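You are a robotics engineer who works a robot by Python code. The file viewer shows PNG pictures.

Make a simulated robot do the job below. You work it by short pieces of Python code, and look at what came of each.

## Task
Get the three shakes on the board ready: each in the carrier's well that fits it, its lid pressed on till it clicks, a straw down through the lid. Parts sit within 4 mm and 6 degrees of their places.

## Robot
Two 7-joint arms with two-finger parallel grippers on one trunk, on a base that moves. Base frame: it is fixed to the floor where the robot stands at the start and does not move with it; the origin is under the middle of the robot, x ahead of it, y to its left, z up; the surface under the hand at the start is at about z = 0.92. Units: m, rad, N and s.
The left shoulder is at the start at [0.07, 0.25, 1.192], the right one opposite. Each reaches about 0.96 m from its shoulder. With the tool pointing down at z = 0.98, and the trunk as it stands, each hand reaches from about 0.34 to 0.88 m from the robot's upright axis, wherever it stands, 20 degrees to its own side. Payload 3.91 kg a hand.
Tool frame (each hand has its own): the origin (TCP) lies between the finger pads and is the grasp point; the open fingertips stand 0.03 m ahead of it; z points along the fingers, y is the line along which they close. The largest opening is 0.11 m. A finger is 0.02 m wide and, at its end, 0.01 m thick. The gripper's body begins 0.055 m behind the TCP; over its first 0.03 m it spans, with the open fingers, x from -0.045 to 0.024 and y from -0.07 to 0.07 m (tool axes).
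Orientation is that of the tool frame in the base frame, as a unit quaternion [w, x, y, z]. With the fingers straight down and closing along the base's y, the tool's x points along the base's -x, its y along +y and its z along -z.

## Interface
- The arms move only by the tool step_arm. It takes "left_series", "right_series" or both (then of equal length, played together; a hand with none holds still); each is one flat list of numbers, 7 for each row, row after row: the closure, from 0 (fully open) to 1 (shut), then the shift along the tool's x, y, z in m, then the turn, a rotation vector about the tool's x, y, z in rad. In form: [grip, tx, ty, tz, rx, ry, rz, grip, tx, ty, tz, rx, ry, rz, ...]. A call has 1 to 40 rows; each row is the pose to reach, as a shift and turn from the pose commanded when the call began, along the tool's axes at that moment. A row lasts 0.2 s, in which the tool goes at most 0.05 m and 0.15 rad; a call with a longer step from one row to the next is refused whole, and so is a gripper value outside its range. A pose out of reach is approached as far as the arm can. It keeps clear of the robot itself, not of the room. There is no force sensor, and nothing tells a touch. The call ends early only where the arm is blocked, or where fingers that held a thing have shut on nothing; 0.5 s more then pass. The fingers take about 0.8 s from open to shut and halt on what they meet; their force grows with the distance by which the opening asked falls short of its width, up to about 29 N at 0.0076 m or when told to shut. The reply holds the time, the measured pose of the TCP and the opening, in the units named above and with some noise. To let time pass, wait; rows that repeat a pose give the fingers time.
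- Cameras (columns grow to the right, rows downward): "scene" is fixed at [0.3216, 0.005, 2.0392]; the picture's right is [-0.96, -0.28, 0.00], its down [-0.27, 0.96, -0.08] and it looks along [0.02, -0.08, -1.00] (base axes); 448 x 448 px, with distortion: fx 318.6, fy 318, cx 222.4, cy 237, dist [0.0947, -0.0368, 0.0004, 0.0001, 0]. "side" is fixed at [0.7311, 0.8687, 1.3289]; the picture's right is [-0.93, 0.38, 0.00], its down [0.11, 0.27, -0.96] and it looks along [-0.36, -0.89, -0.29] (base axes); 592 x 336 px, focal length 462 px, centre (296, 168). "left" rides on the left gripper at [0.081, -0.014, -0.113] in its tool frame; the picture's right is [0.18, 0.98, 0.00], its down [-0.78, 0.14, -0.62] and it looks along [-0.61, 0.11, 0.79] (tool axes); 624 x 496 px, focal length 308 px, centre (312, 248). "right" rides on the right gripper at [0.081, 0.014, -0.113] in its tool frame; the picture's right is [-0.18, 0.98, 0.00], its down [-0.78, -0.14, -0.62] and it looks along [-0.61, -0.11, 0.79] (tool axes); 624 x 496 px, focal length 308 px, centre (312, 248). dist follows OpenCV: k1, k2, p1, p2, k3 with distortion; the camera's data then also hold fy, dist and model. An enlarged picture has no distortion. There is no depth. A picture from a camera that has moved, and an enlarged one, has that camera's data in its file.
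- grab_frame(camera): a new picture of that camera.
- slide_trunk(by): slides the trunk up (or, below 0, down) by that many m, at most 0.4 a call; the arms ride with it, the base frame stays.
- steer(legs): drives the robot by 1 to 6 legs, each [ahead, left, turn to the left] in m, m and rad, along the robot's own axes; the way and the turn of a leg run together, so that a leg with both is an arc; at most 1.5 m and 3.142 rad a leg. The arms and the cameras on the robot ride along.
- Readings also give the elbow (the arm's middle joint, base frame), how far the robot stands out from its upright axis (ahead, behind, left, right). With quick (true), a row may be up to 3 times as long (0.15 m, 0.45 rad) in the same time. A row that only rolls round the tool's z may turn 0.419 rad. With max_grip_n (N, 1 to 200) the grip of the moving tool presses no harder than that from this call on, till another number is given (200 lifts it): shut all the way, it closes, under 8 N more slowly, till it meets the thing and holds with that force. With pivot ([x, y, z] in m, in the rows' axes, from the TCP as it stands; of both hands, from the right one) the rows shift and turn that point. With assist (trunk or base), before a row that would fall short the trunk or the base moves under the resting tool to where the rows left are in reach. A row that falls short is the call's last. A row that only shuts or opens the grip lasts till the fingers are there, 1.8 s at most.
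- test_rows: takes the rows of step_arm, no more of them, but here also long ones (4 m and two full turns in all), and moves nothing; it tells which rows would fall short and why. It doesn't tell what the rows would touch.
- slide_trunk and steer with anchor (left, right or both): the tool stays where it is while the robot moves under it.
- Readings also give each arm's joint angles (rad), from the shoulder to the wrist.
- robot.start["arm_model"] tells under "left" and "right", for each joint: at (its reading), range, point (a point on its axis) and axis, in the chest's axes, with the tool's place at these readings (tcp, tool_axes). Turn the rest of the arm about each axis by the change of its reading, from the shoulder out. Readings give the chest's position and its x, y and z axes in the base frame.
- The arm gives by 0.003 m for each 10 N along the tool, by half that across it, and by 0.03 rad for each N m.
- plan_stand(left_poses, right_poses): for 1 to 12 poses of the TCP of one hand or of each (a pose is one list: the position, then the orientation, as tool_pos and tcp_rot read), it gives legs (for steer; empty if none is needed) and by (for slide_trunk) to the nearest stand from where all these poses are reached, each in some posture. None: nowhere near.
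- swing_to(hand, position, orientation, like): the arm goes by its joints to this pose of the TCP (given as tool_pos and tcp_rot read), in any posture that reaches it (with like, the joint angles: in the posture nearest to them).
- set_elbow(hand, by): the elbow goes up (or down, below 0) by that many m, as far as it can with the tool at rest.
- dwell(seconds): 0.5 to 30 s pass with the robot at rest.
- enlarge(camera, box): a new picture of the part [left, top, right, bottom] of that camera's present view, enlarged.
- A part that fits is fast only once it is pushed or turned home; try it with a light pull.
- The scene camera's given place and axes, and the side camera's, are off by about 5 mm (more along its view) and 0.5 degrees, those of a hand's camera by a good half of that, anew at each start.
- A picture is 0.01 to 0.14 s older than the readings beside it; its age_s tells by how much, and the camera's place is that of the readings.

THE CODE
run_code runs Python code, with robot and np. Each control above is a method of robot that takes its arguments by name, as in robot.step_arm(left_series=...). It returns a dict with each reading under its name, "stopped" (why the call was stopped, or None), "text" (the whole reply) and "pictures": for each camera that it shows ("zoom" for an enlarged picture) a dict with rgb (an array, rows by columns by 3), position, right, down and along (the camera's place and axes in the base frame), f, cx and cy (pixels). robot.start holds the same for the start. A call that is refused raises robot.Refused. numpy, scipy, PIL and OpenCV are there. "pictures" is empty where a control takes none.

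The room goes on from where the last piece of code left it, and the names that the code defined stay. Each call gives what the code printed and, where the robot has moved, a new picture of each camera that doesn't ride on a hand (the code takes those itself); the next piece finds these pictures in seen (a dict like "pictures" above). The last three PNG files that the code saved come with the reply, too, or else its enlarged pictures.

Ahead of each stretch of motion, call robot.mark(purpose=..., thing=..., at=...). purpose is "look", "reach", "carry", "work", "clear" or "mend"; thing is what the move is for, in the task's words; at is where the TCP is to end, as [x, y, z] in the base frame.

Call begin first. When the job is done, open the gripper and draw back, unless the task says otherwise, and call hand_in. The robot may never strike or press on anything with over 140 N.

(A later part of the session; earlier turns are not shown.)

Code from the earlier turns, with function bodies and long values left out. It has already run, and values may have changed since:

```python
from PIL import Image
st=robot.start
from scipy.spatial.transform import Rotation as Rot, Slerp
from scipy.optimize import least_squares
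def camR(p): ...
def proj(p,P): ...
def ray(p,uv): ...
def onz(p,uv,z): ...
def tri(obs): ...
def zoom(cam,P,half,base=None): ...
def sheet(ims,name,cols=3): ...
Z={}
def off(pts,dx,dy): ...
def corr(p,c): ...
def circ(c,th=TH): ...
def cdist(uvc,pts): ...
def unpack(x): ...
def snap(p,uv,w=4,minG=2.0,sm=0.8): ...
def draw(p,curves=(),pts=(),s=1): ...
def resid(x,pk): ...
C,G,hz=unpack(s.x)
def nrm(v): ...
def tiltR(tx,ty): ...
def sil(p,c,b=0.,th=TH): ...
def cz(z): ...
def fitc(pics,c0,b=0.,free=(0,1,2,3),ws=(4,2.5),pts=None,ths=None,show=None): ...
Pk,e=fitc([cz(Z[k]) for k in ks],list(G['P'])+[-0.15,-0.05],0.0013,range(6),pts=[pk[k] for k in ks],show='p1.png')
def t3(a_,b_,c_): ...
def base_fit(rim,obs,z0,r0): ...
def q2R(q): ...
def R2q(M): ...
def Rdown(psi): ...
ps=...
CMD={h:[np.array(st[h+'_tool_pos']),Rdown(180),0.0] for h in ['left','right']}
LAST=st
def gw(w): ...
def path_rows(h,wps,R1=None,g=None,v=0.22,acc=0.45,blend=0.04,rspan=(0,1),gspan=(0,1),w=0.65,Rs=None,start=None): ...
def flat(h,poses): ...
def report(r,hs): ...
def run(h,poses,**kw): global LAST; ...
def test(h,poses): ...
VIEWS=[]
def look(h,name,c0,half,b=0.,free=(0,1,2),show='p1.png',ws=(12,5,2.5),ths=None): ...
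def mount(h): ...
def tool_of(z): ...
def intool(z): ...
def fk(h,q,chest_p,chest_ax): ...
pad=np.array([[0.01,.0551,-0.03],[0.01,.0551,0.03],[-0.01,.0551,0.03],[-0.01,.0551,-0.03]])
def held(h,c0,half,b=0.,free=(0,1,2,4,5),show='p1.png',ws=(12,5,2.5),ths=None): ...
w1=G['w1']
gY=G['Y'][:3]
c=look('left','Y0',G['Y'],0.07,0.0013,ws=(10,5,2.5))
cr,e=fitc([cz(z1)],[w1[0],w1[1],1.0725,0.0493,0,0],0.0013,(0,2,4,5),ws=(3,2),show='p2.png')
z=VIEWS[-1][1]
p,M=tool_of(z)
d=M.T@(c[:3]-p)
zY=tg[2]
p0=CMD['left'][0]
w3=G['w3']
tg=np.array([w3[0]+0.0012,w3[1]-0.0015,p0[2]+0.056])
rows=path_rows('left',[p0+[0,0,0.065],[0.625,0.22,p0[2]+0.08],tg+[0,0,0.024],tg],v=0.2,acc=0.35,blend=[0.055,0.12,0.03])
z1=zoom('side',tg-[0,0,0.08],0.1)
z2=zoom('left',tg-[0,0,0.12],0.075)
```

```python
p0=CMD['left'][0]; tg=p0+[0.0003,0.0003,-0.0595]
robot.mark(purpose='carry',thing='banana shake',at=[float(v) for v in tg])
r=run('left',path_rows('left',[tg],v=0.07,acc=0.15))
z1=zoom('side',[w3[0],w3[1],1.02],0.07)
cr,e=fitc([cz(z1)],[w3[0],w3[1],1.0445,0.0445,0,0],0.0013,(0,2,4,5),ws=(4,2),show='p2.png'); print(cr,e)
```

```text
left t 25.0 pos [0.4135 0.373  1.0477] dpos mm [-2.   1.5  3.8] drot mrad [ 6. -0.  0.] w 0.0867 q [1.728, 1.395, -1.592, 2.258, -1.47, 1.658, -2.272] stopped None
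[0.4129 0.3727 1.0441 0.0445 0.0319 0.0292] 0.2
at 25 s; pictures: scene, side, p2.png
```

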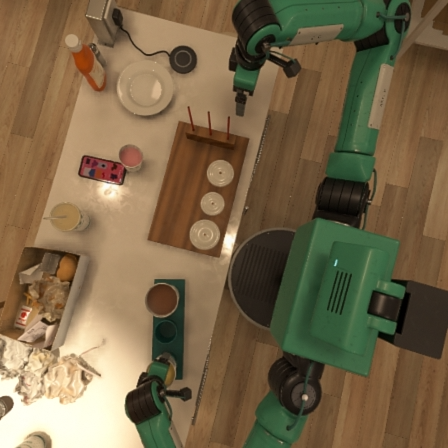

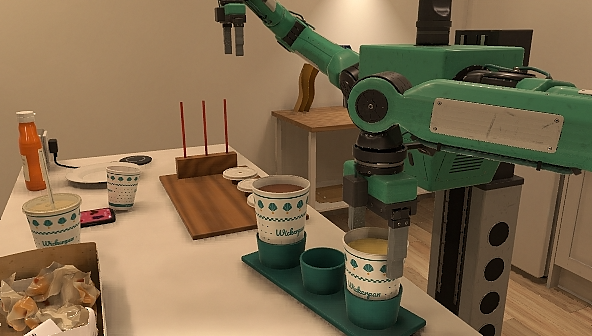

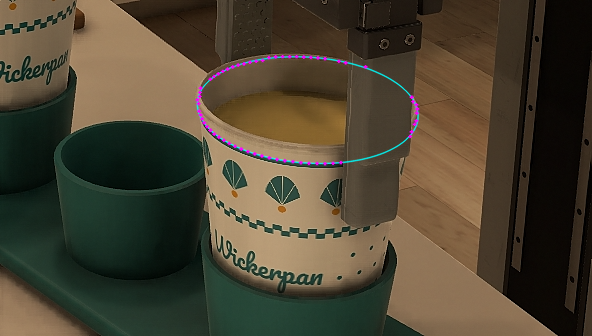

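```python
p0=CMD['left'][0]; park=np.array([0.32,0.48,1.14])
robot.mark(purpose='clear',thing='banana shake',at=[float(v) for v in park])
s0=(p0,Rdown(180),0.0)
rows=[s0]+path_rows('left',[p0+[0,0,0.09],park],blend=0.045,start=s0)
test('left',rows)
r=run('left',rows)
b=robot.grab_frame(camera='left')['pictures']['left']; Image.fromarray(b['rgb']).save('p1.png')
for n,wk,zz in(('Y','w3',1.047),('B','w1',1.073)):
    c0=[G[wk][0],G[wk][1],zz,G[n][3],0,0]
    za=zoom('side',c0[:3],0.05); zb=zoom('scene',c0[:3],0.09); Z['side',n+'2']=za; Z['scene',n+'2']=zb
    cr,e=fitc([cz(za),cz(zb)],c0,0.0013,range(6),ws=(3,2),show='p2.png' if n=='Y' else 'p3.png'); print(n,cr,e); G[n+'2']=cr
```

```text
10 rows: every row is in reach
left t 27.6 pos [0.3182 0.4816 1.1409] dpos mm [-1.8  1.6  0.9] drot mrad [-6. -2.  2.] w 0.11 q [1.948, 1.74, -1.44, 2.26, -1.283, 1.988, -2.564] stopped None
Y [ 0.4136  0.3724  1.0471  0.0447 -0.004  -0.0017] 0.28
B [ 0.4729  0.1646  1.0734  0.049  -0.001  -0.0054] 0.35
at 28 s; pictures: scene, side, p1.png, p2.png, p3.png
```

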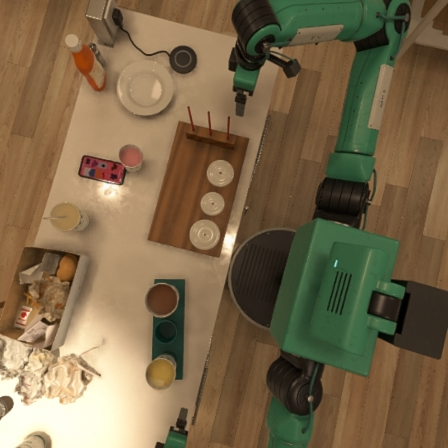

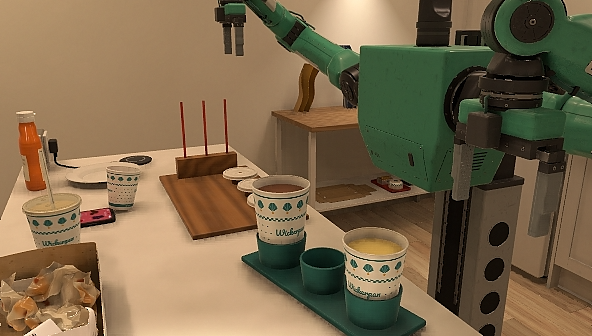

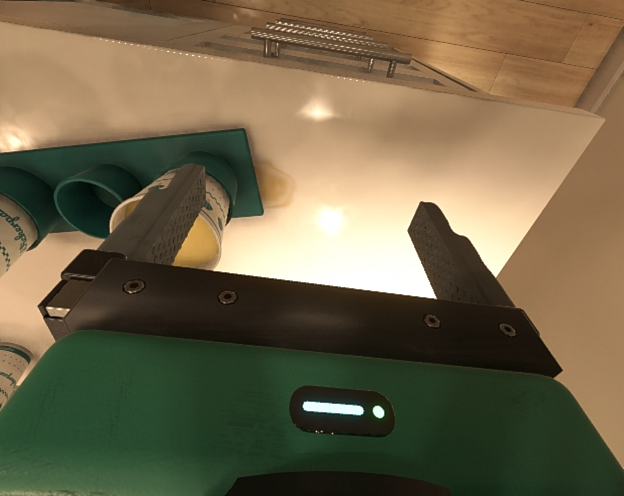

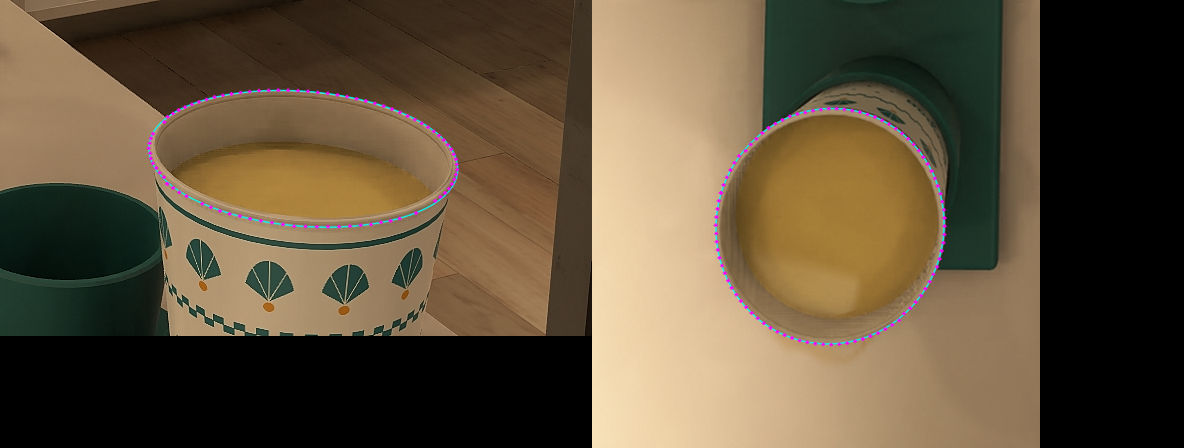

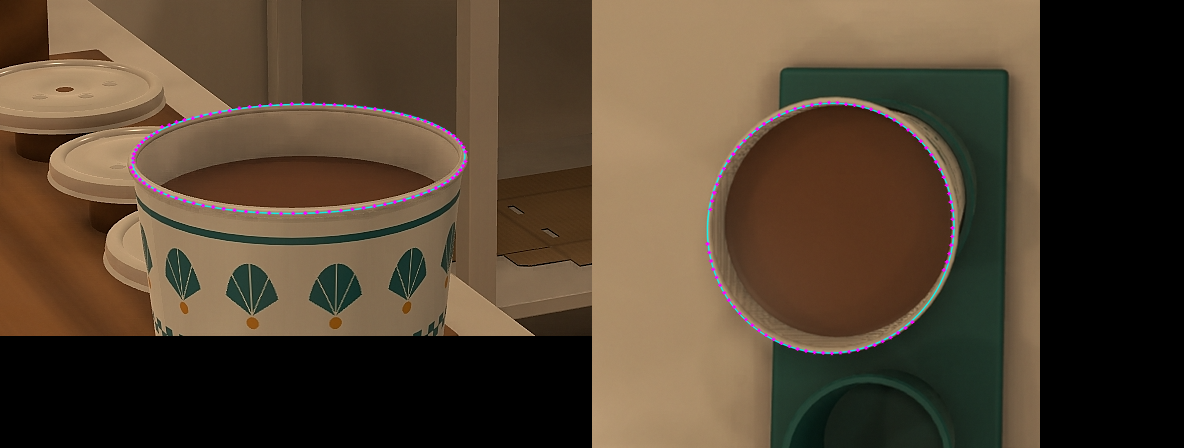

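```python
print('wall foot',onz(b,[(577,103),(622,40)],0),'counter corner',onz(b,[(604,119)],0.92)); print(LAST['stands out'],LAST['left_elbow'],LAST['chest position'])
def ik(h,pos,M,stand,q0):
    x_,y_,a_,dz=stand; ax=Rot.from_rotvec([0,0,a_]).as_matrix().T; cp=[x_+0.006,y_,1.191+dz]
    rg=np.array(st['arm_model'][h]['range'])
    def f(q):
        p,Mq,pts=fk(h,q,cp,ax); return np.r_[(p-pos)*100,Rot.from_matrix(Mq.T@M).as_rotvec()*10,(q[2]+1.57)*0.05,(q[0]-1.6)*0.02]
    s=least_squares(f,q0,bounds=(rg[:,0]+0.03,rg[:,1]-0.03)); return s.x,np.linalg.norm(s.fun[:6]),fk(h,s.x,cp,ax)[2][3]
for stand in [(-0.012,0.1,0.2,0.15),(-0.015,0.14,0.17,0.15)]:
    print(stand)
    for p,a_ in ps:
        q,e,el=ik('right',np.array(p),Rdown(a_),stand,[1.6,0.5,-1.57,1.6,-1.57,1.57,-1.0]); print(p,np.round(q,2),round(e,2),np.round(el,2))
```

```text
wall foot [[0.3394 1.4913 0.    ]
 [0.1373 1.5025 0.    ]] counter corner [[0.2732 0.7765 0.92  ]]
[0.451, 0.29, 0.72, 0.705] [0.0241, 0.6491, 1.1748] [0.0022, -0.0001, 1.1902]
(-0.012, 0.1, 0.2, 0.15)
[0.7133, -0.2437, 1.015] [ 1.35  1.01 -1.6   1.33 -1.63  1.34 -1.22] 0.0 [ 0.39 -0.41  1.29]
[0.443, 0.271, 1.02] [ 1.3   0.16 -1.61  1.7  -1.85  1.52 -0.09] 0.0 [ 0.49 -0.1   1.23]
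[0.423, -0.288, 0.975] [ 1.08  1.6  -1.65  2.18 -1.9   1.1  -0.81] 0.0 [ 0.19 -0.52  1.34]
[0.4146, -0.0686, 0.975] [ 1.11  1.06 -1.64  2.28 -2.05  1.37 -0.19] 0.0 [ 0.36 -0.43  1.25]
[0.414, 0.373, 1.05] [ 1.35 -0.11 -1.61  1.47 -1.78  1.54 -0.06] 0.0 [0.47 0.01 1.26]
[0.414, 0.373, 1.28] [ 1.85 -0.11 -1.53  1.45 -1.3   1.61 -0.08] 0.0 [0.47 0.01 1.45]
[0.4735, 0.164, 1.3] [ 1.88  0.43 -1.53  1.86 -1.25  1.65 -0.2 ] 0.0 [ 0.48 -0.2   1.46]
[0.429, -0.4, 1.13] [ 1.51  1.88 -1.59  2.1  -1.59  1.5  -1.19] 0.0 [ 0.08 -0.53  1.35]
[0.549, -0.396, 1.22] [ 1.72  1.57 -1.55  1.77 -1.53  1.74 -1.21] 0.0 [ 0.21 -0.52  1.35]
(-0.015, 0.14, 0.17, 0.15)
[0.7133, -0.2437, 1.015] [ 1.35  1.   -1.59  1.25 -1.62  1.34 -1.31] 0.0 [ 0.38 -0.38  1.29]
[0.443, 0.271, 1.02] [ 1.29  0.22 -1.62  1.77 -1.86  1.52 -0.12] 0.0 [ 0.48 -0.1   1.23]
[0.423, -0.288, 0.975] [ 1.1   1.62 -1.65  2.1  -1.85  1.09 -0.94] 0.0 [ 0.17 -0.49  1.34]
[0.4146, -0.0686, 0.975] [ 1.12  1.14 -1.64  2.27 -2.03  1.34 -0.3 ] 0.0 [ 0.32 -0.41  1.26]
[0.414, 0.373, 1.05] [ 1.35 -0.04 -1.61  1.57 -1.79  1.54 -0.06] 0.0 [0.48 0.01 1.26]
[0.414, 0.373, 1.28] [ 1.85 -0.04 -1.53  1.55 -1.29  1.6  -0.08] 0.0 [0.47 0.01 1.45]
[0.4735, 0.164, 1.3] [ 1.88  0.49 -1.53  1.91 -1.25  1.65 -0.25] 0.0 [ 0.47 -0.2   1.45]
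[0.429, -0.4, 1.13] [ 1.51  1.86 -1.59  2.   -1.58  1.5  -1.3 ] 0.0 [ 0.07 -0.49  1.35]
[0.549, -0.396, 1.22] [ 1.72  1.55 -1.55  1.67 -1.55  1.74 -1.31] 0.0 [ 0.19 -0.48  1.35]
at 28 s; pictures: none, as the robot has not moved
```

```python
robot.mark(purpose='reach',thing='strawberry shake',at=[float(v) for v in Pk[:3]])
r=robot.slide_trunk(by=0.13,anchor='right'); print(r['stopped'],r['right_tool_pos'],r['right_joint angles'])
r=robot.steer(legs=[[0,0.1,0.2]]); LAST=r; print(r['text'])
b=dict(robot.grab_frame(camera='right')['pictures']['right'],cam='right'); Image.fromarray(b['rgb']).save('p1.png')
p,M=tool_of(b); print(p,M,np.degrees(np.arctan2(M[1,0],M[0,0])))
```

```text
None [0.3931, -0.4226, 1.2903] [2.637, 1.44, -2.215, 2.162, -1.232, 1.845, -2.414]
clock: 32.0
left_tool_pos: [0.205, 0.6337, 1.2716]
left_tcp_rot: [0.0, -0.102, 0.995, 0.001]
left_gripper_width: 0.11
left_joint angles: [1.941, 1.74, -1.436, 2.264, -1.285, 1.99, -2.56]
left_elbow: [-0.1157, 0.7376, 1.3035]
right_tool_pos: [0.4593, -0.2349, 1.2903]
right_tcp_rot: [-0.001, -0.1, 0.995, 0.001]
right_gripper_width: 0.1102
right_joint angles: [2.637, 1.44, -2.215, 2.162, -1.23, 1.845, -2.414]
right_elbow: [0.2301, -0.5068, 1.3747]
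trunk travel left (down, up): [-0.756, 0.184]
robot x, y, heading: [-0.0146, 0.1002, 0.203]
stands out: [0.448, 0.29, 0.719, 0.721]
chest position: [-0.0089, 0.0995, 1.3204]
chest axes: [[0.9798, 0.1998, -0.0016], [-0.1998, 0.9798, 0.0002], [0.0016, 0.0001, 1.0]]
[ 0.4581 -0.236   1.2917] [[-0.98   -0.1989 -0.0016]
 [-0.1989  0.98   -0.0001]
 [ 0.0016  0.0002 -1.    ]] -168.52953614318884
at 32 s; pictures: scene, side, p1.png
```

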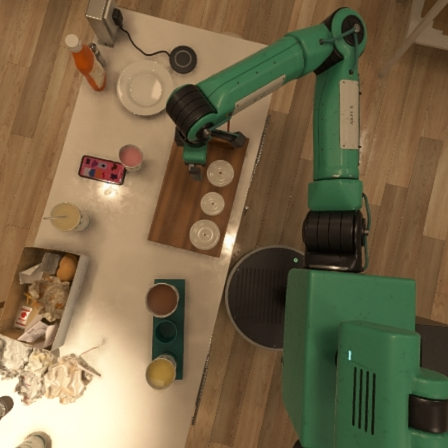

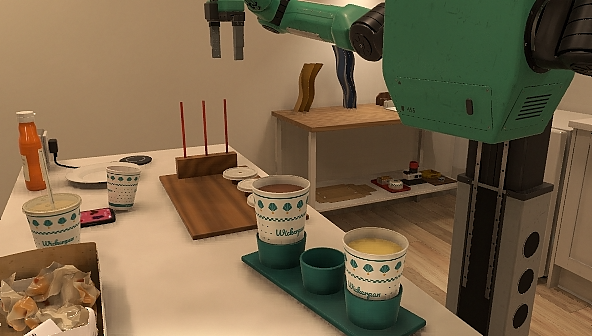

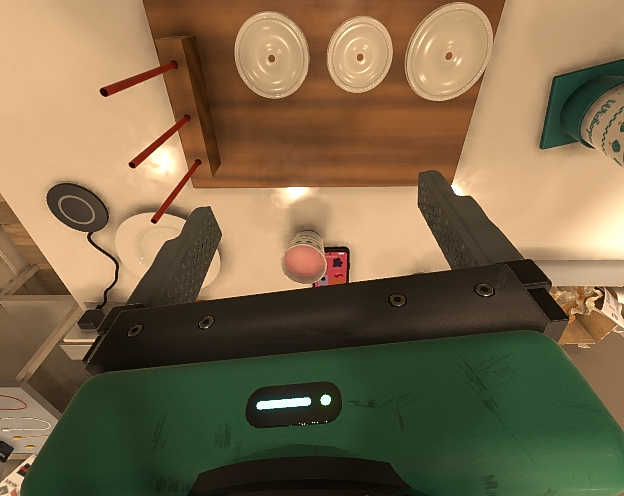

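```python
CMD['right']=[(np.array(r['right_tool_pos'])+p)/2,Rdown(191.5),0.0]
CMD['left']=[np.array(r['left_tool_pos']),Rdown(191.6),0.0]
for n in ['l1','l2','l3']:
    v=b['position']-G[n][:3]; th=np.arctan2(v[1],v[0])+np.linspace(-1.7,1.7,50)
    look('right',n,G[n],0.07,0,(0,1),ws=(8,4,2),ths=th,show=None)
look('right','P0',Pk,0.07,0.0013,(0,1),ws=(6,3,2),show=None)
ZS1=zoom('right',[0.485,-0.4,1.09],0.11)
Tn=tiltR(*Pk[4:6]); nP=Tn[:,2]; RP=Tn@Rdown(106)
tg=Pk[:3]+nP*0.055
robot.mark(purpose='reach',thing='strawberry shake',at=[float(v) for v in Pk[:3]])
rows=path_rows('right',[tg+nP*0.08,tg],RP,g=gw(0.1),blend=0.07,rspan=(0,0.93))
w2=G['w2']
test('right',rows+[(Pk[:3],RP,0),(np.array([0.6,0.2,1.1]),Rdown(106),0),(np.r_[w2[:2],1.1],Rdown(106),0),(np.r_[w2[:2],1.02],Rdown(106),0),(np.r_[w2[:2],1.13],Rdown(106),0),(np.r_[G['l3'][:2],1.13],Rdown(106),0),(np.r_[G['l3'][:2],0.975],Rdown(106),0),(np.r_[w3[:2],1.13],Rdown(106),0),(np.r_[w3[:2],1.05],Rdown(106),0),(np.r_[w3[:2],1.28],Rdown(106),0)])
```

```text
l1 [ 0.4223 -0.2886  0.9543  0.047 ] d mm [-0.9 -0.6  0. ] err 0.03
l2 [ 0.4182 -0.179   0.9541  0.0412] d mm [-0.7 -0.6  0. ] err 0.03
l3 [ 0.4141 -0.0692  0.9538  0.0524] d mm [-0.5 -0.6  0. ] err 0.02
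P0 [ 0.7129 -0.2444  1.015   0.0382 -0.1897 -0.0998] d mm [-0.4 -0.7  0. ] err 0.42
25 rows: every row is in reach
at 32 s; pictures: scene, side, 178_zoom.png, 180_zoom.png, 182_zoom.png
```

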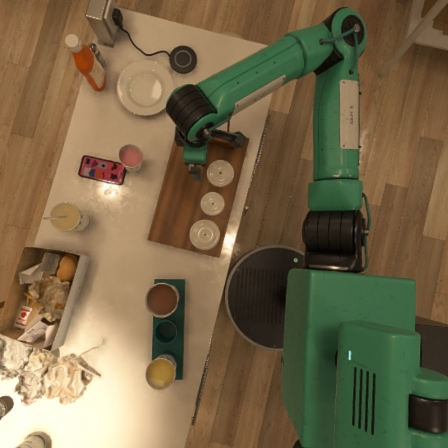

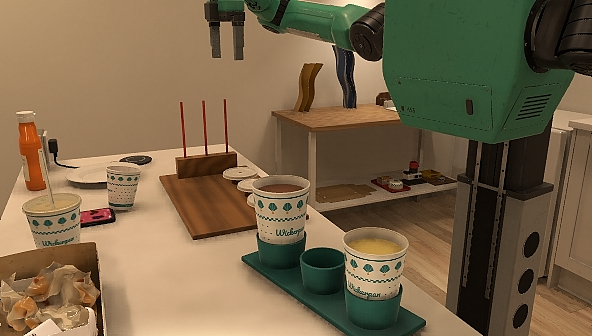

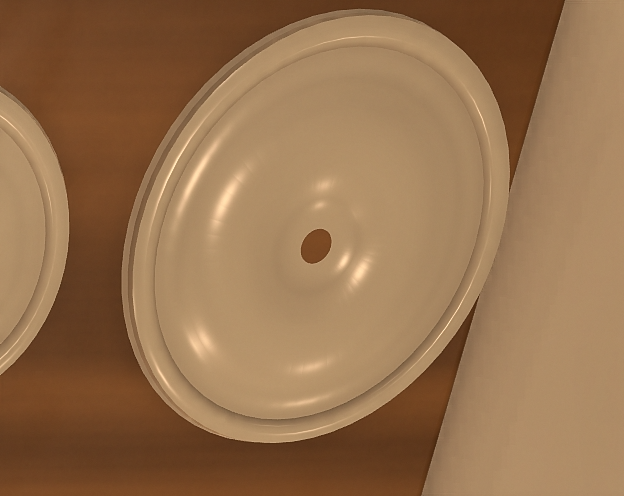

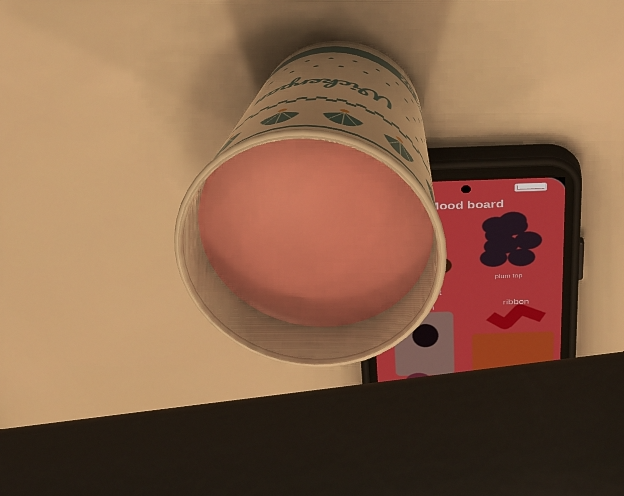

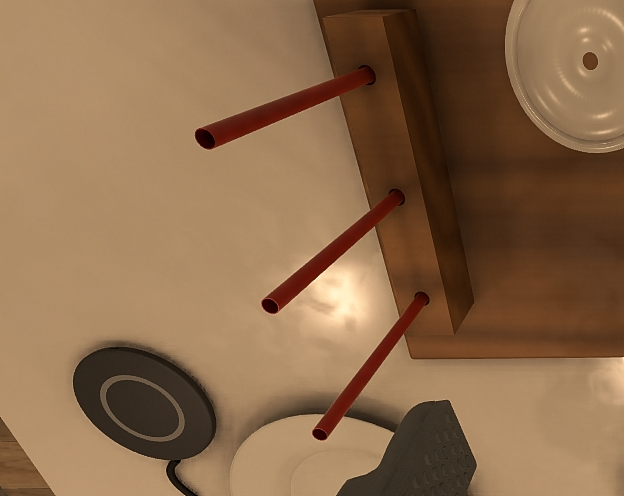

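```python
r=run('right',rows); print(r['right_elbow'])
c=look('right','P0',Pk,0.065,0.0013,(0,1,2),ws=(10,5,2.5))
z=VIEWS[-1][1]; p,M=tool_of(z); d=M.T@(c[:3]-p); print(d,p-CMD['right'][0])
```

```text
right t 36.2 pos [ 0.7018 -0.2504  1.0703] dpos mm [-1.3 -1.4  1.5] drot mrad [0.  4.4 3.6] w 0.1011 q [1.848, 1.138, -2.121, 1.557, -1.463, 1.068, -1.274] stopped None
[0.3517, -0.4432, 1.3613]
P0 [ 0.7146 -0.2449  1.0145  0.0382 -0.1897 -0.0998] d mm [ 1.3 -1.3 -0.5] err 0.4
[-0.001   0.0019  0.0576] [-0.0009 -0.0011  0.0017]
at 36 s; pictures: scene, side, p1.png
```

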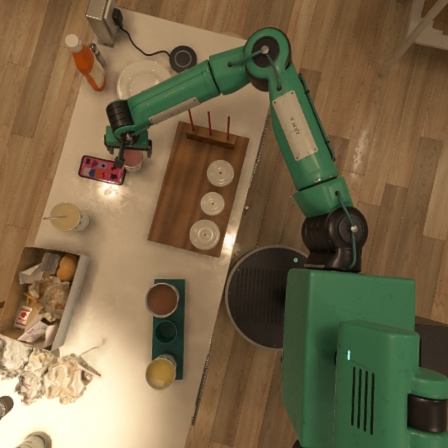

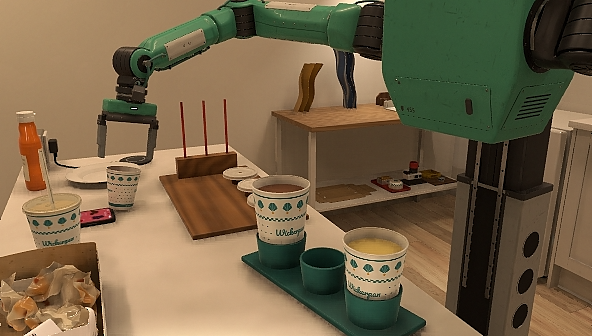

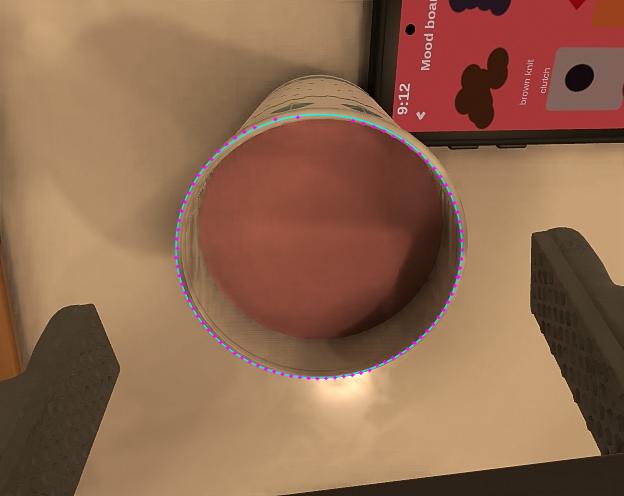

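```python
tg=CMD['right'][0]+RP@np.array([0.0,0.002,0.0555])
robot.mark(purpose='reach',thing='strawberry shake',at=[float(v) for v in tg])
rows=path_rows('right',[tg+nP*0.035,tg],v=0.1,blend=0.01)+[(tg,RP,1.0)]
r=run('right',rows,max_grip_n=8)
z1=zoom('right',tg,0.06); z2=zoom('side',tg-[0,0,0.035],0.07)
sheet([draw(z1),draw(z2)],'p1.png',2)
```

```text
right t 39.5 pos [ 0.7135 -0.2439  1.0155] dpos mm [-1.8 -0.8  0.6] drot mrad [2.9 5.  2.2] w 0.074 q [1.766, 1.068, -2.166, 1.482, -1.445, 0.951, -1.286] stopped None
at 40 s; pictures: scene, side, p1.png
```

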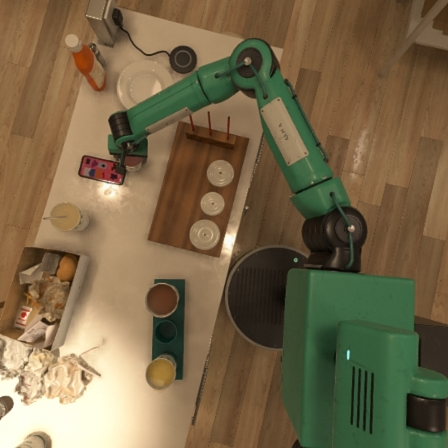

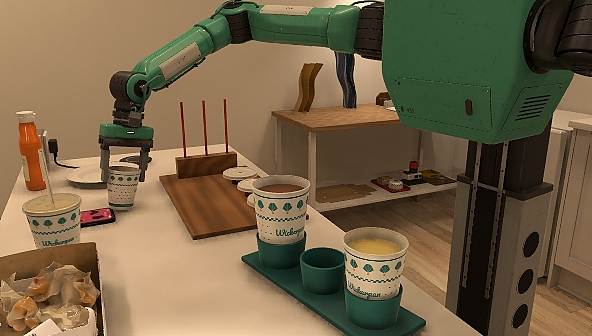

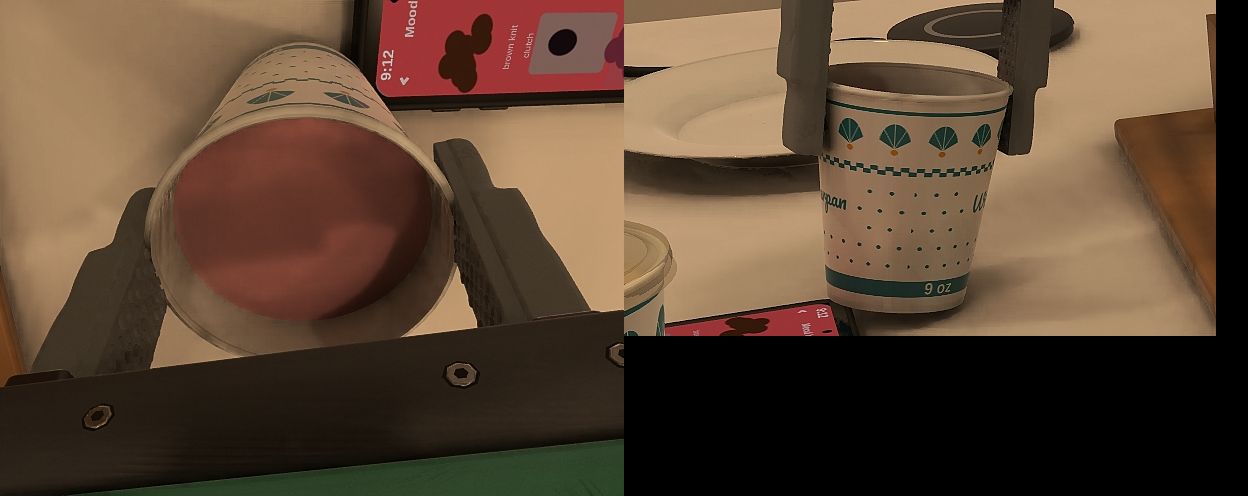

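```python
p0=CMD['right'][0]; Rc=Rot.from_rotvec([-0.001,-0.003,0]).as_matrix(); R106=Rc@Rdown(106)
tg=np.array([w2[0]+0.001,w2[1]+0.001,1.081])
robot.mark(purpose='carry',thing='strawberry shake',at=[float(tg[0]),float(tg[1]),1.022])
rows=path_rows('right',[p0+[-0.005,0,0.07],[0.55,0.06,1.205],tg+[0,0,0.122],tg],R106,v=0.2,acc=0.35,blend=[0.04,0.1,0.05],rspan=(0.008,0.12))
for q in rows[-10:]: print(q[0],round(np.linalg.norm(q[0][:2]-w1[:2]),3))
r=run('right',rows)
z1=zoom('side',tg-[0,0,0.055],0.085); z2=zoom('right',tg-[0,0,0.09],0.075)
sheet([draw(z,[sil(cz(z),w2),sil(cz(z),[w2[0],w2[1],0.991,0.0275]),sil(cz(z),[w2[0],w2[1],1.082,0.0385])],s=1.5) for z in (z1,z2)],'p1.png',2)
Image.fromarray(robot.grab_frame(camera='right')['pictures']['right']['rgb']).save('p2.png')
```

```text
[0.4986 0.1628 1.204 ] 0.025
[0.4814 0.1973 1.2037] 0.034
[0.4653 0.2296 1.2034] 0.066
[0.4535 0.2532 1.1972] 0.092
[0.4465 0.2671 1.1812] 0.107
[0.4439 0.2722 1.1538] 0.112
[0.4439 0.2723 1.122 ] 0.112
[0.4439 0.2723 1.0992] 0.112
[0.4439 0.2723 1.0856] 0.112
[0.4439 0.2723 1.081 ] 0.112
right t 45.5 pos [0.4426 0.2709 1.0819] dpos mm [-1.3 -1.4  0.9] drot mrad [-1.8  2.6  0.1] w 0.0739 q [1.887, 0.061, -2.028, 1.761, -1.318, 1.1, -0.084] stopped None
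at 46 s; pictures: scene, side, p1.png, p2.png
```

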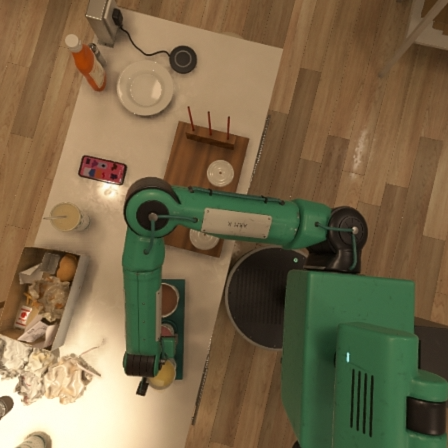

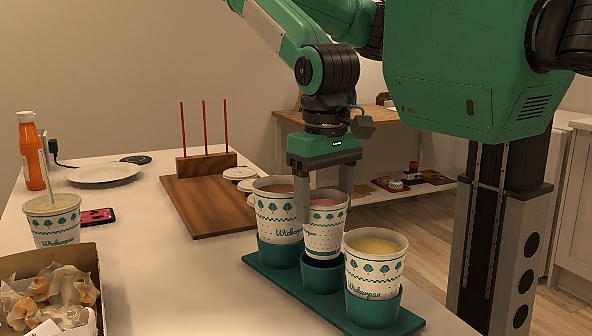

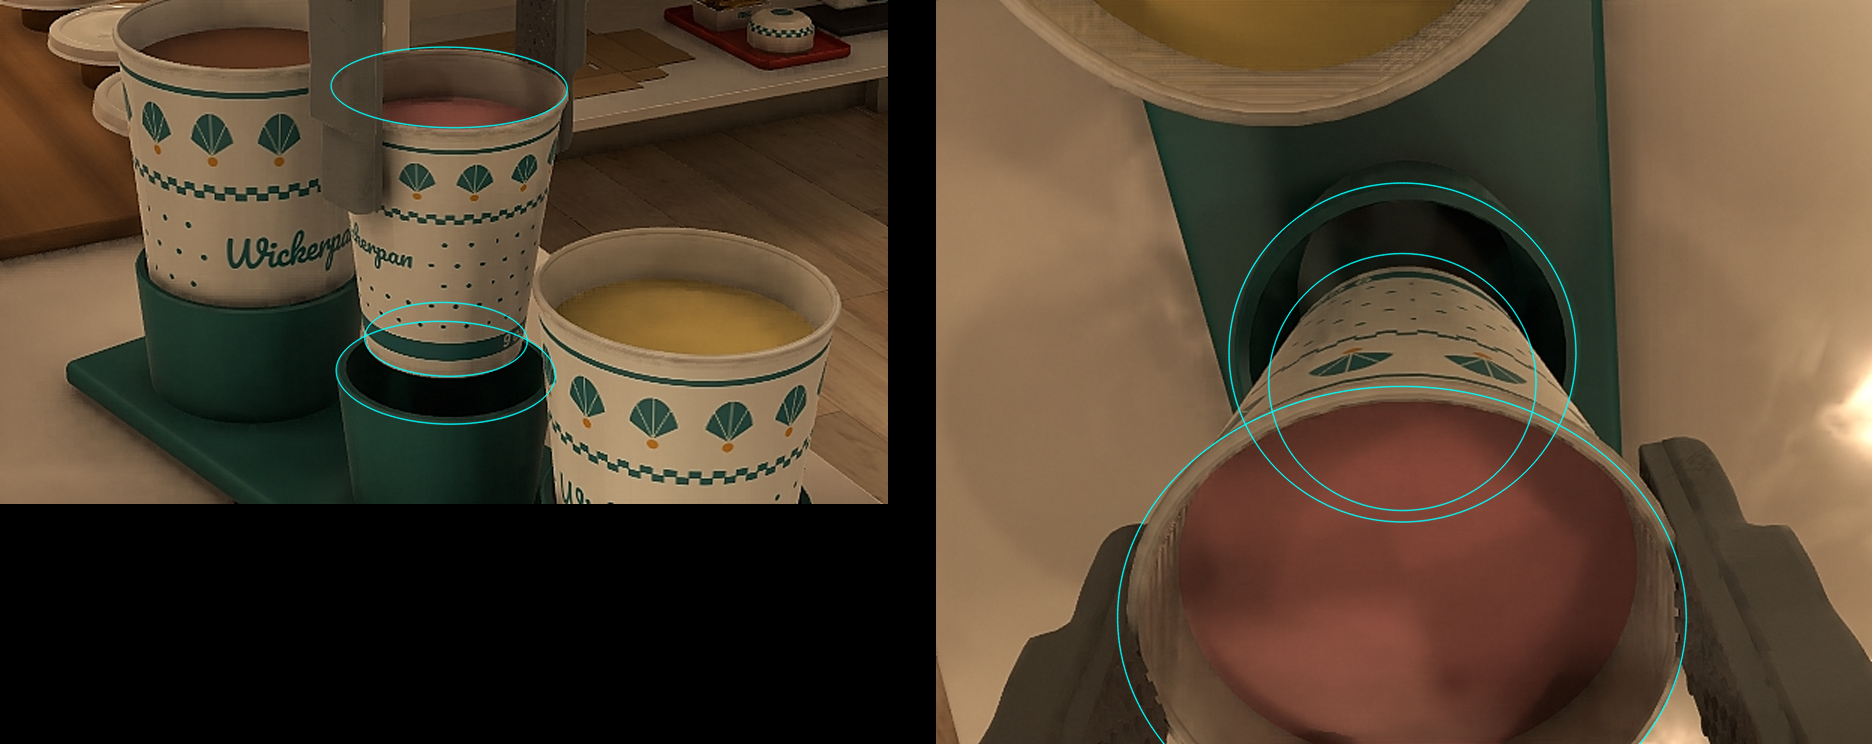

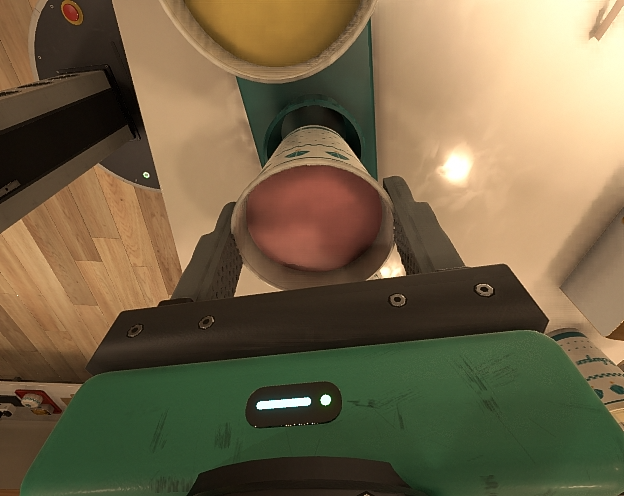

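```python
p0=CMD['right'][0]; tg=p0+R106@np.array([0.0006,-0.0004,0])+[0,0,-0.058]; R2=R106@Rot.from_rotvec([0.005,0.02,0]).as_matrix()
robot.mark(purpose='carry',thing='strawberry shake',at=[float(v) for v in tg])
r=run('right',path_rows('right',[tg],R2,v=0.07,acc=0.15,rspan=(0,0.5)))
z1=zoom('side',tg-[0,0,0.01],0.06); z2=zoom('right',tg-[0,0,0.02],0.075)
sheet([draw(z,[sil(cz(z),w2),sil(cz(z),[w2[0],w2[1],1.022,0.0385],0.0013)],s=1.5) for z in (z1,z2)],'p1.png',2)
```

```text
right t 47.2 pos [0.4425 0.2717 1.0248] dpos mm [-0.9 -1.   1.8] drot mrad [-0.  -5.   1.7] w 0.0739 q [1.798, 0.04, -2.089, 1.738, -1.41, 1.021, -0.054] stopped None
at 47 s; pictures: scene, side, p1.png
```

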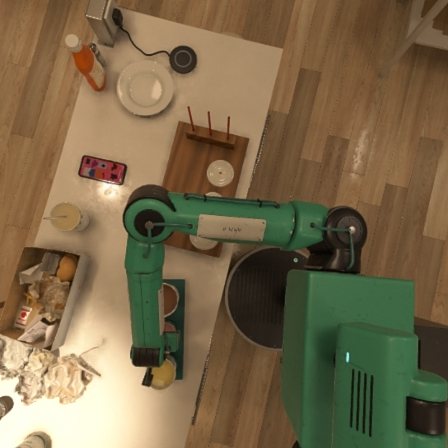

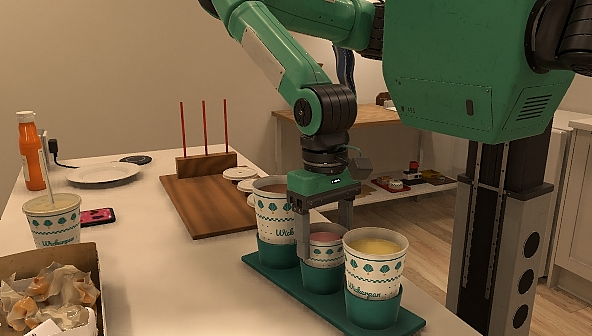

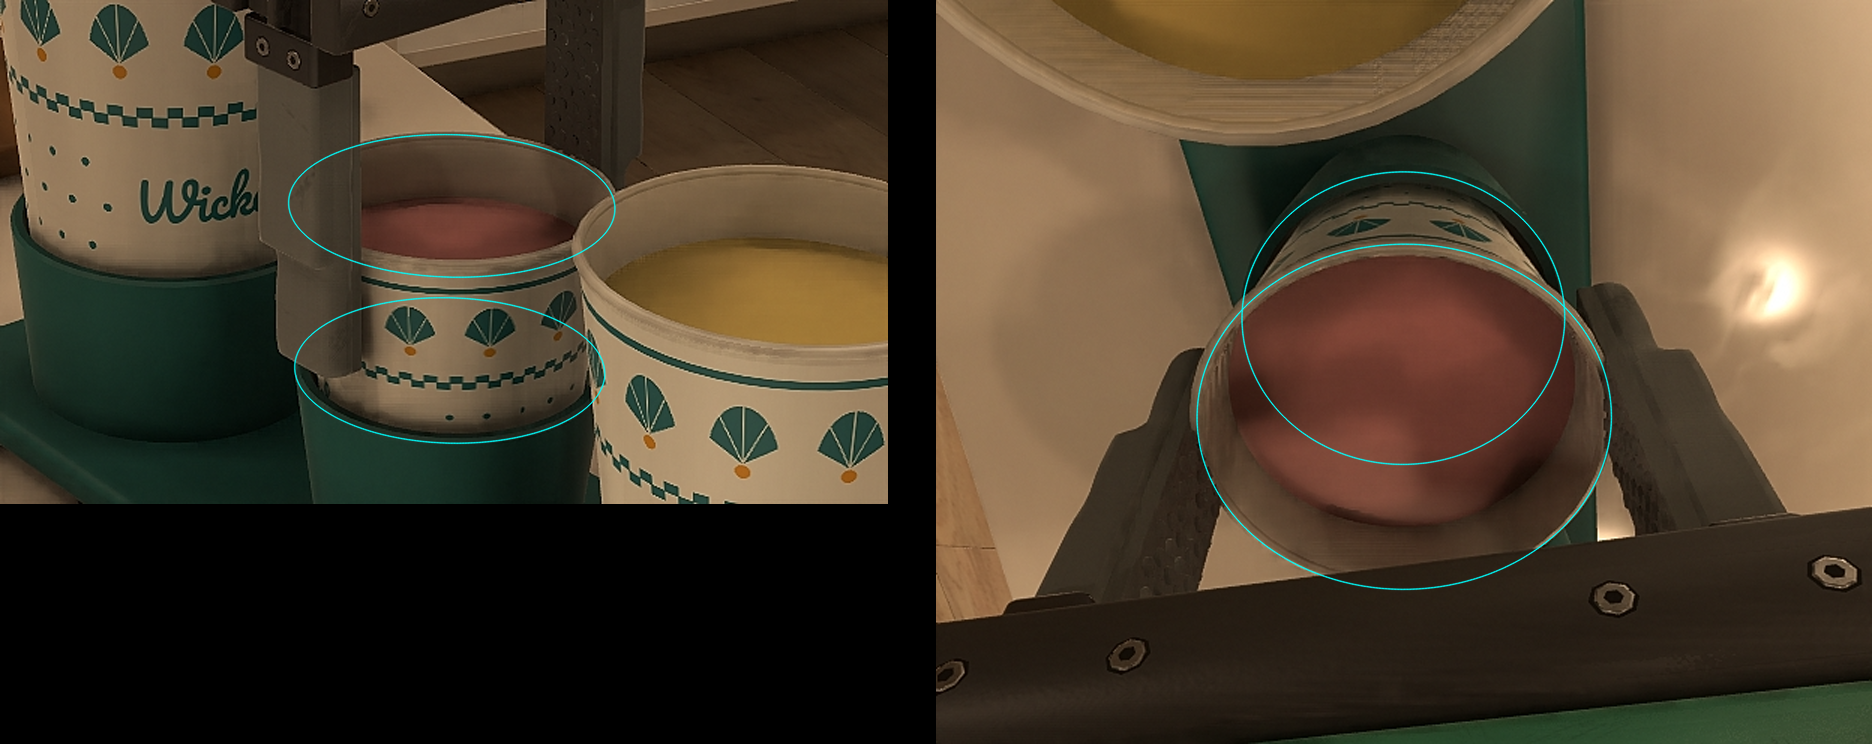

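```python
p0=CMD['right'][0]
robot.mark(purpose='clear',thing='strawberry shake',at=[float(v) for v in p0+[0,0,0.11]])
r=run('right',[(p0,R2,0.0)])
OFF=np.array([0.001,0.001,-0.001])
l1=G['l1']; tg=np.r_[l1[:2],1.012]+OFF
robot.mark(purpose='reach',thing='medium lid',at=[float(tg[0]),float(tg[1]),0.976])
rows=path_rows('right',[p0+[0,0,0.115],np.r_[tg[:2],1.13],tg],R106,blend=[0.035,0.1],rspan=(0.15,0.6))
r=run('right',rows); print(r['right_elbow'])
def nearth(c,span=1.7,h='right'):
    p,M,_=CMD[h]; v=p+M@mount(h)[0]-np.array(c[:3]); return np.arctan2(v[1],v[0])+np.linspace(-span,span,60)
c=look('right','l1',l1,0.06,0,(0,1,2),ws=(10,4,2),ths=nearth(l1))
z=VIEWS[-1][1]; p,M=tool_of(z); d=M.T@(c[:3]-p); print(d,p-CMD['right'][0])
z2=zoom('side',tg-[0,0,0.04],0.06); Image.fromarray(draw(z2,[proj(cz(z2),pad@M.T+p),proj(cz(z2),(pad*[1,-1,1])@M.T+p),sil(cz(z2),l1)],s=2)).save('p2.png')
c0=[w2[0],w2[1],1.023,0.0385,0,0]
za=zoom('side',c0[:3],0.05); zb=zoom('scene',c0[:3],0.09); Z['side','P2']=za; Z['scene','P2']=zb
cr,e=fitc([cz(za),cz(zb)],c0,0.0013,range(6),ws=(3,2),show='p3.png'); print(cr,e); G['P2']=cr
```

```text
right t 47.7 pos [0.4425 0.2721 1.0236] dpos mm [-0.9 -0.6  0.6] drot mrad [-1.2  3.4  1.8] w 0.11 q [1.792, 0.04, -2.087, 1.735, -1.403, 1.023, -0.061] stopped None
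right t 53.2 pos [ 0.4238 -0.2882  1.0115] dpos mm [-0.4 -1.2  0.5] drot mrad [2.2 4.6 4.5] w 0.11 q [1.813, 1.7, -2.173, 2.246, -1.826, 1.311, -1.061] stopped None
[0.1555, -0.5285, 1.3005]
l1 [ 0.4239 -0.2869  0.954   0.047 ] d mm [ 0.7  1.1 -0.3] err 0.22
[0.0003 0.0008 0.0582] [-0.0009 -0.0004  0.0012]
[ 0.4423  0.2713  1.0228  0.0389 -0.0088 -0.0224] 0.26
at 53 s; pictures: scene, side, p1.png, p2.png, p3.png
```

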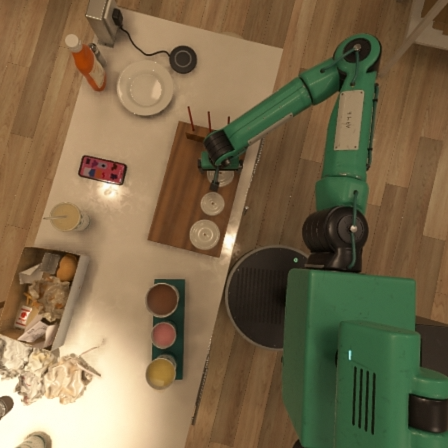

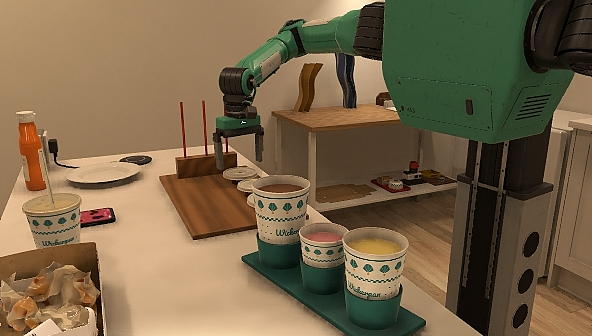

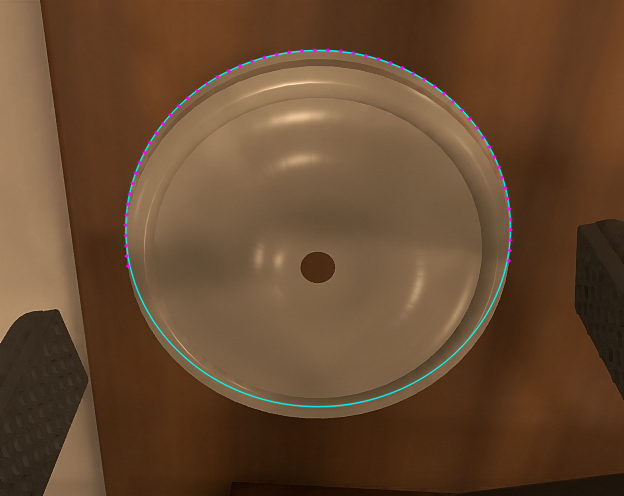

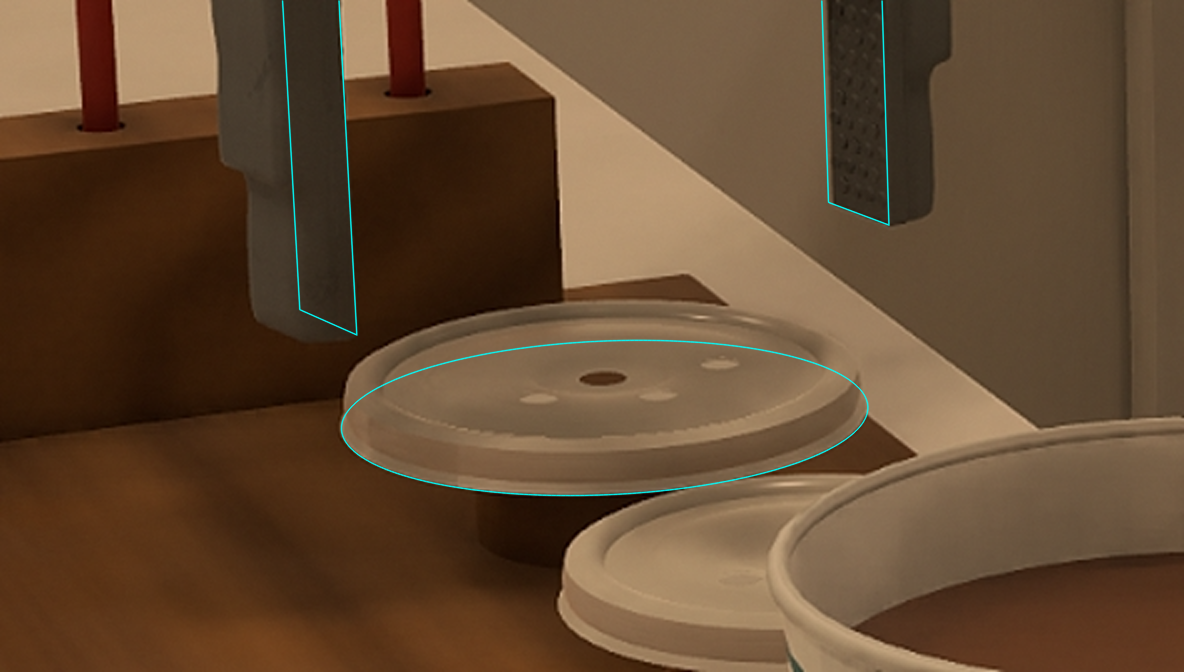

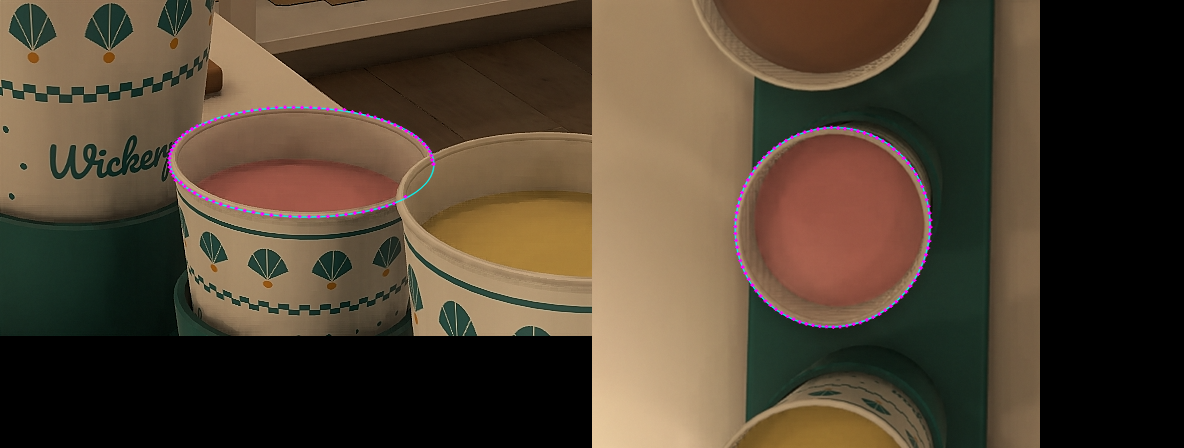

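```python
tg=CMD['right'][0]+R106@np.array([0.0,0.0004,0.038])
robot.mark(purpose='reach',thing='medium lid',at=[float(v) for v in tg])
rows=path_rows('right',[tg],v=0.08,acc=0.3)+[(tg,R106,1.0)]
r=run('right',rows,max_grip_n=14)
def lid_in_hand(n,show='p1.png',c0=None):
    p,M,_=CMD['right']; z=zoom('right',p+M@[0,0,0.018],0.06); q=intool(z)
    c0=[0,0,0.020,G[n][3],0,0] if c0 is None else c0
    th=np.linspace(-1.35,1.35,70)
    c,e=fitc([q],c0,0,(0,1,2),ws=(10,4,2),ths=[th])
    h0=[c[0],c[1],c[2]-hz,0.0041]
    ch,e2=fitc([q],h0,0,(0,1,3),ws=(10,4,2))
    print('flange in tool mm',np.round(c[:3]*1e3,2),e,'hole',np.round(ch*1e3,2),e2)
    if show: Image.fromarray(draw(z,[sil(q,c),sil(q,ch)],s=1.5)).save(show)
    return c,ch,z
cl,ch,zl=lid_in_hand('l1')
z2=zoom('side',tg-[0,0,0.015],0.05); Image.fromarray(draw(z2,s=2)).save('p2.png')
```

```text
right t 55.3 pos [ 0.4225 -0.2867  0.9732] dpos mm [-2.2  0.3  0.2] drot mrad [2.6 1.8 1.7] w 0.0934 q [1.74, 1.648, -2.227, 2.208, -1.887, 1.19, -1.028] stopped None
flange in tool mm [ 0.88  0.51 21.39] 0.02 hole [ 0.89  0.54 14.69  4.15] 0.01
at 55 s; pictures: scene, side, p1.png, p2.png
```

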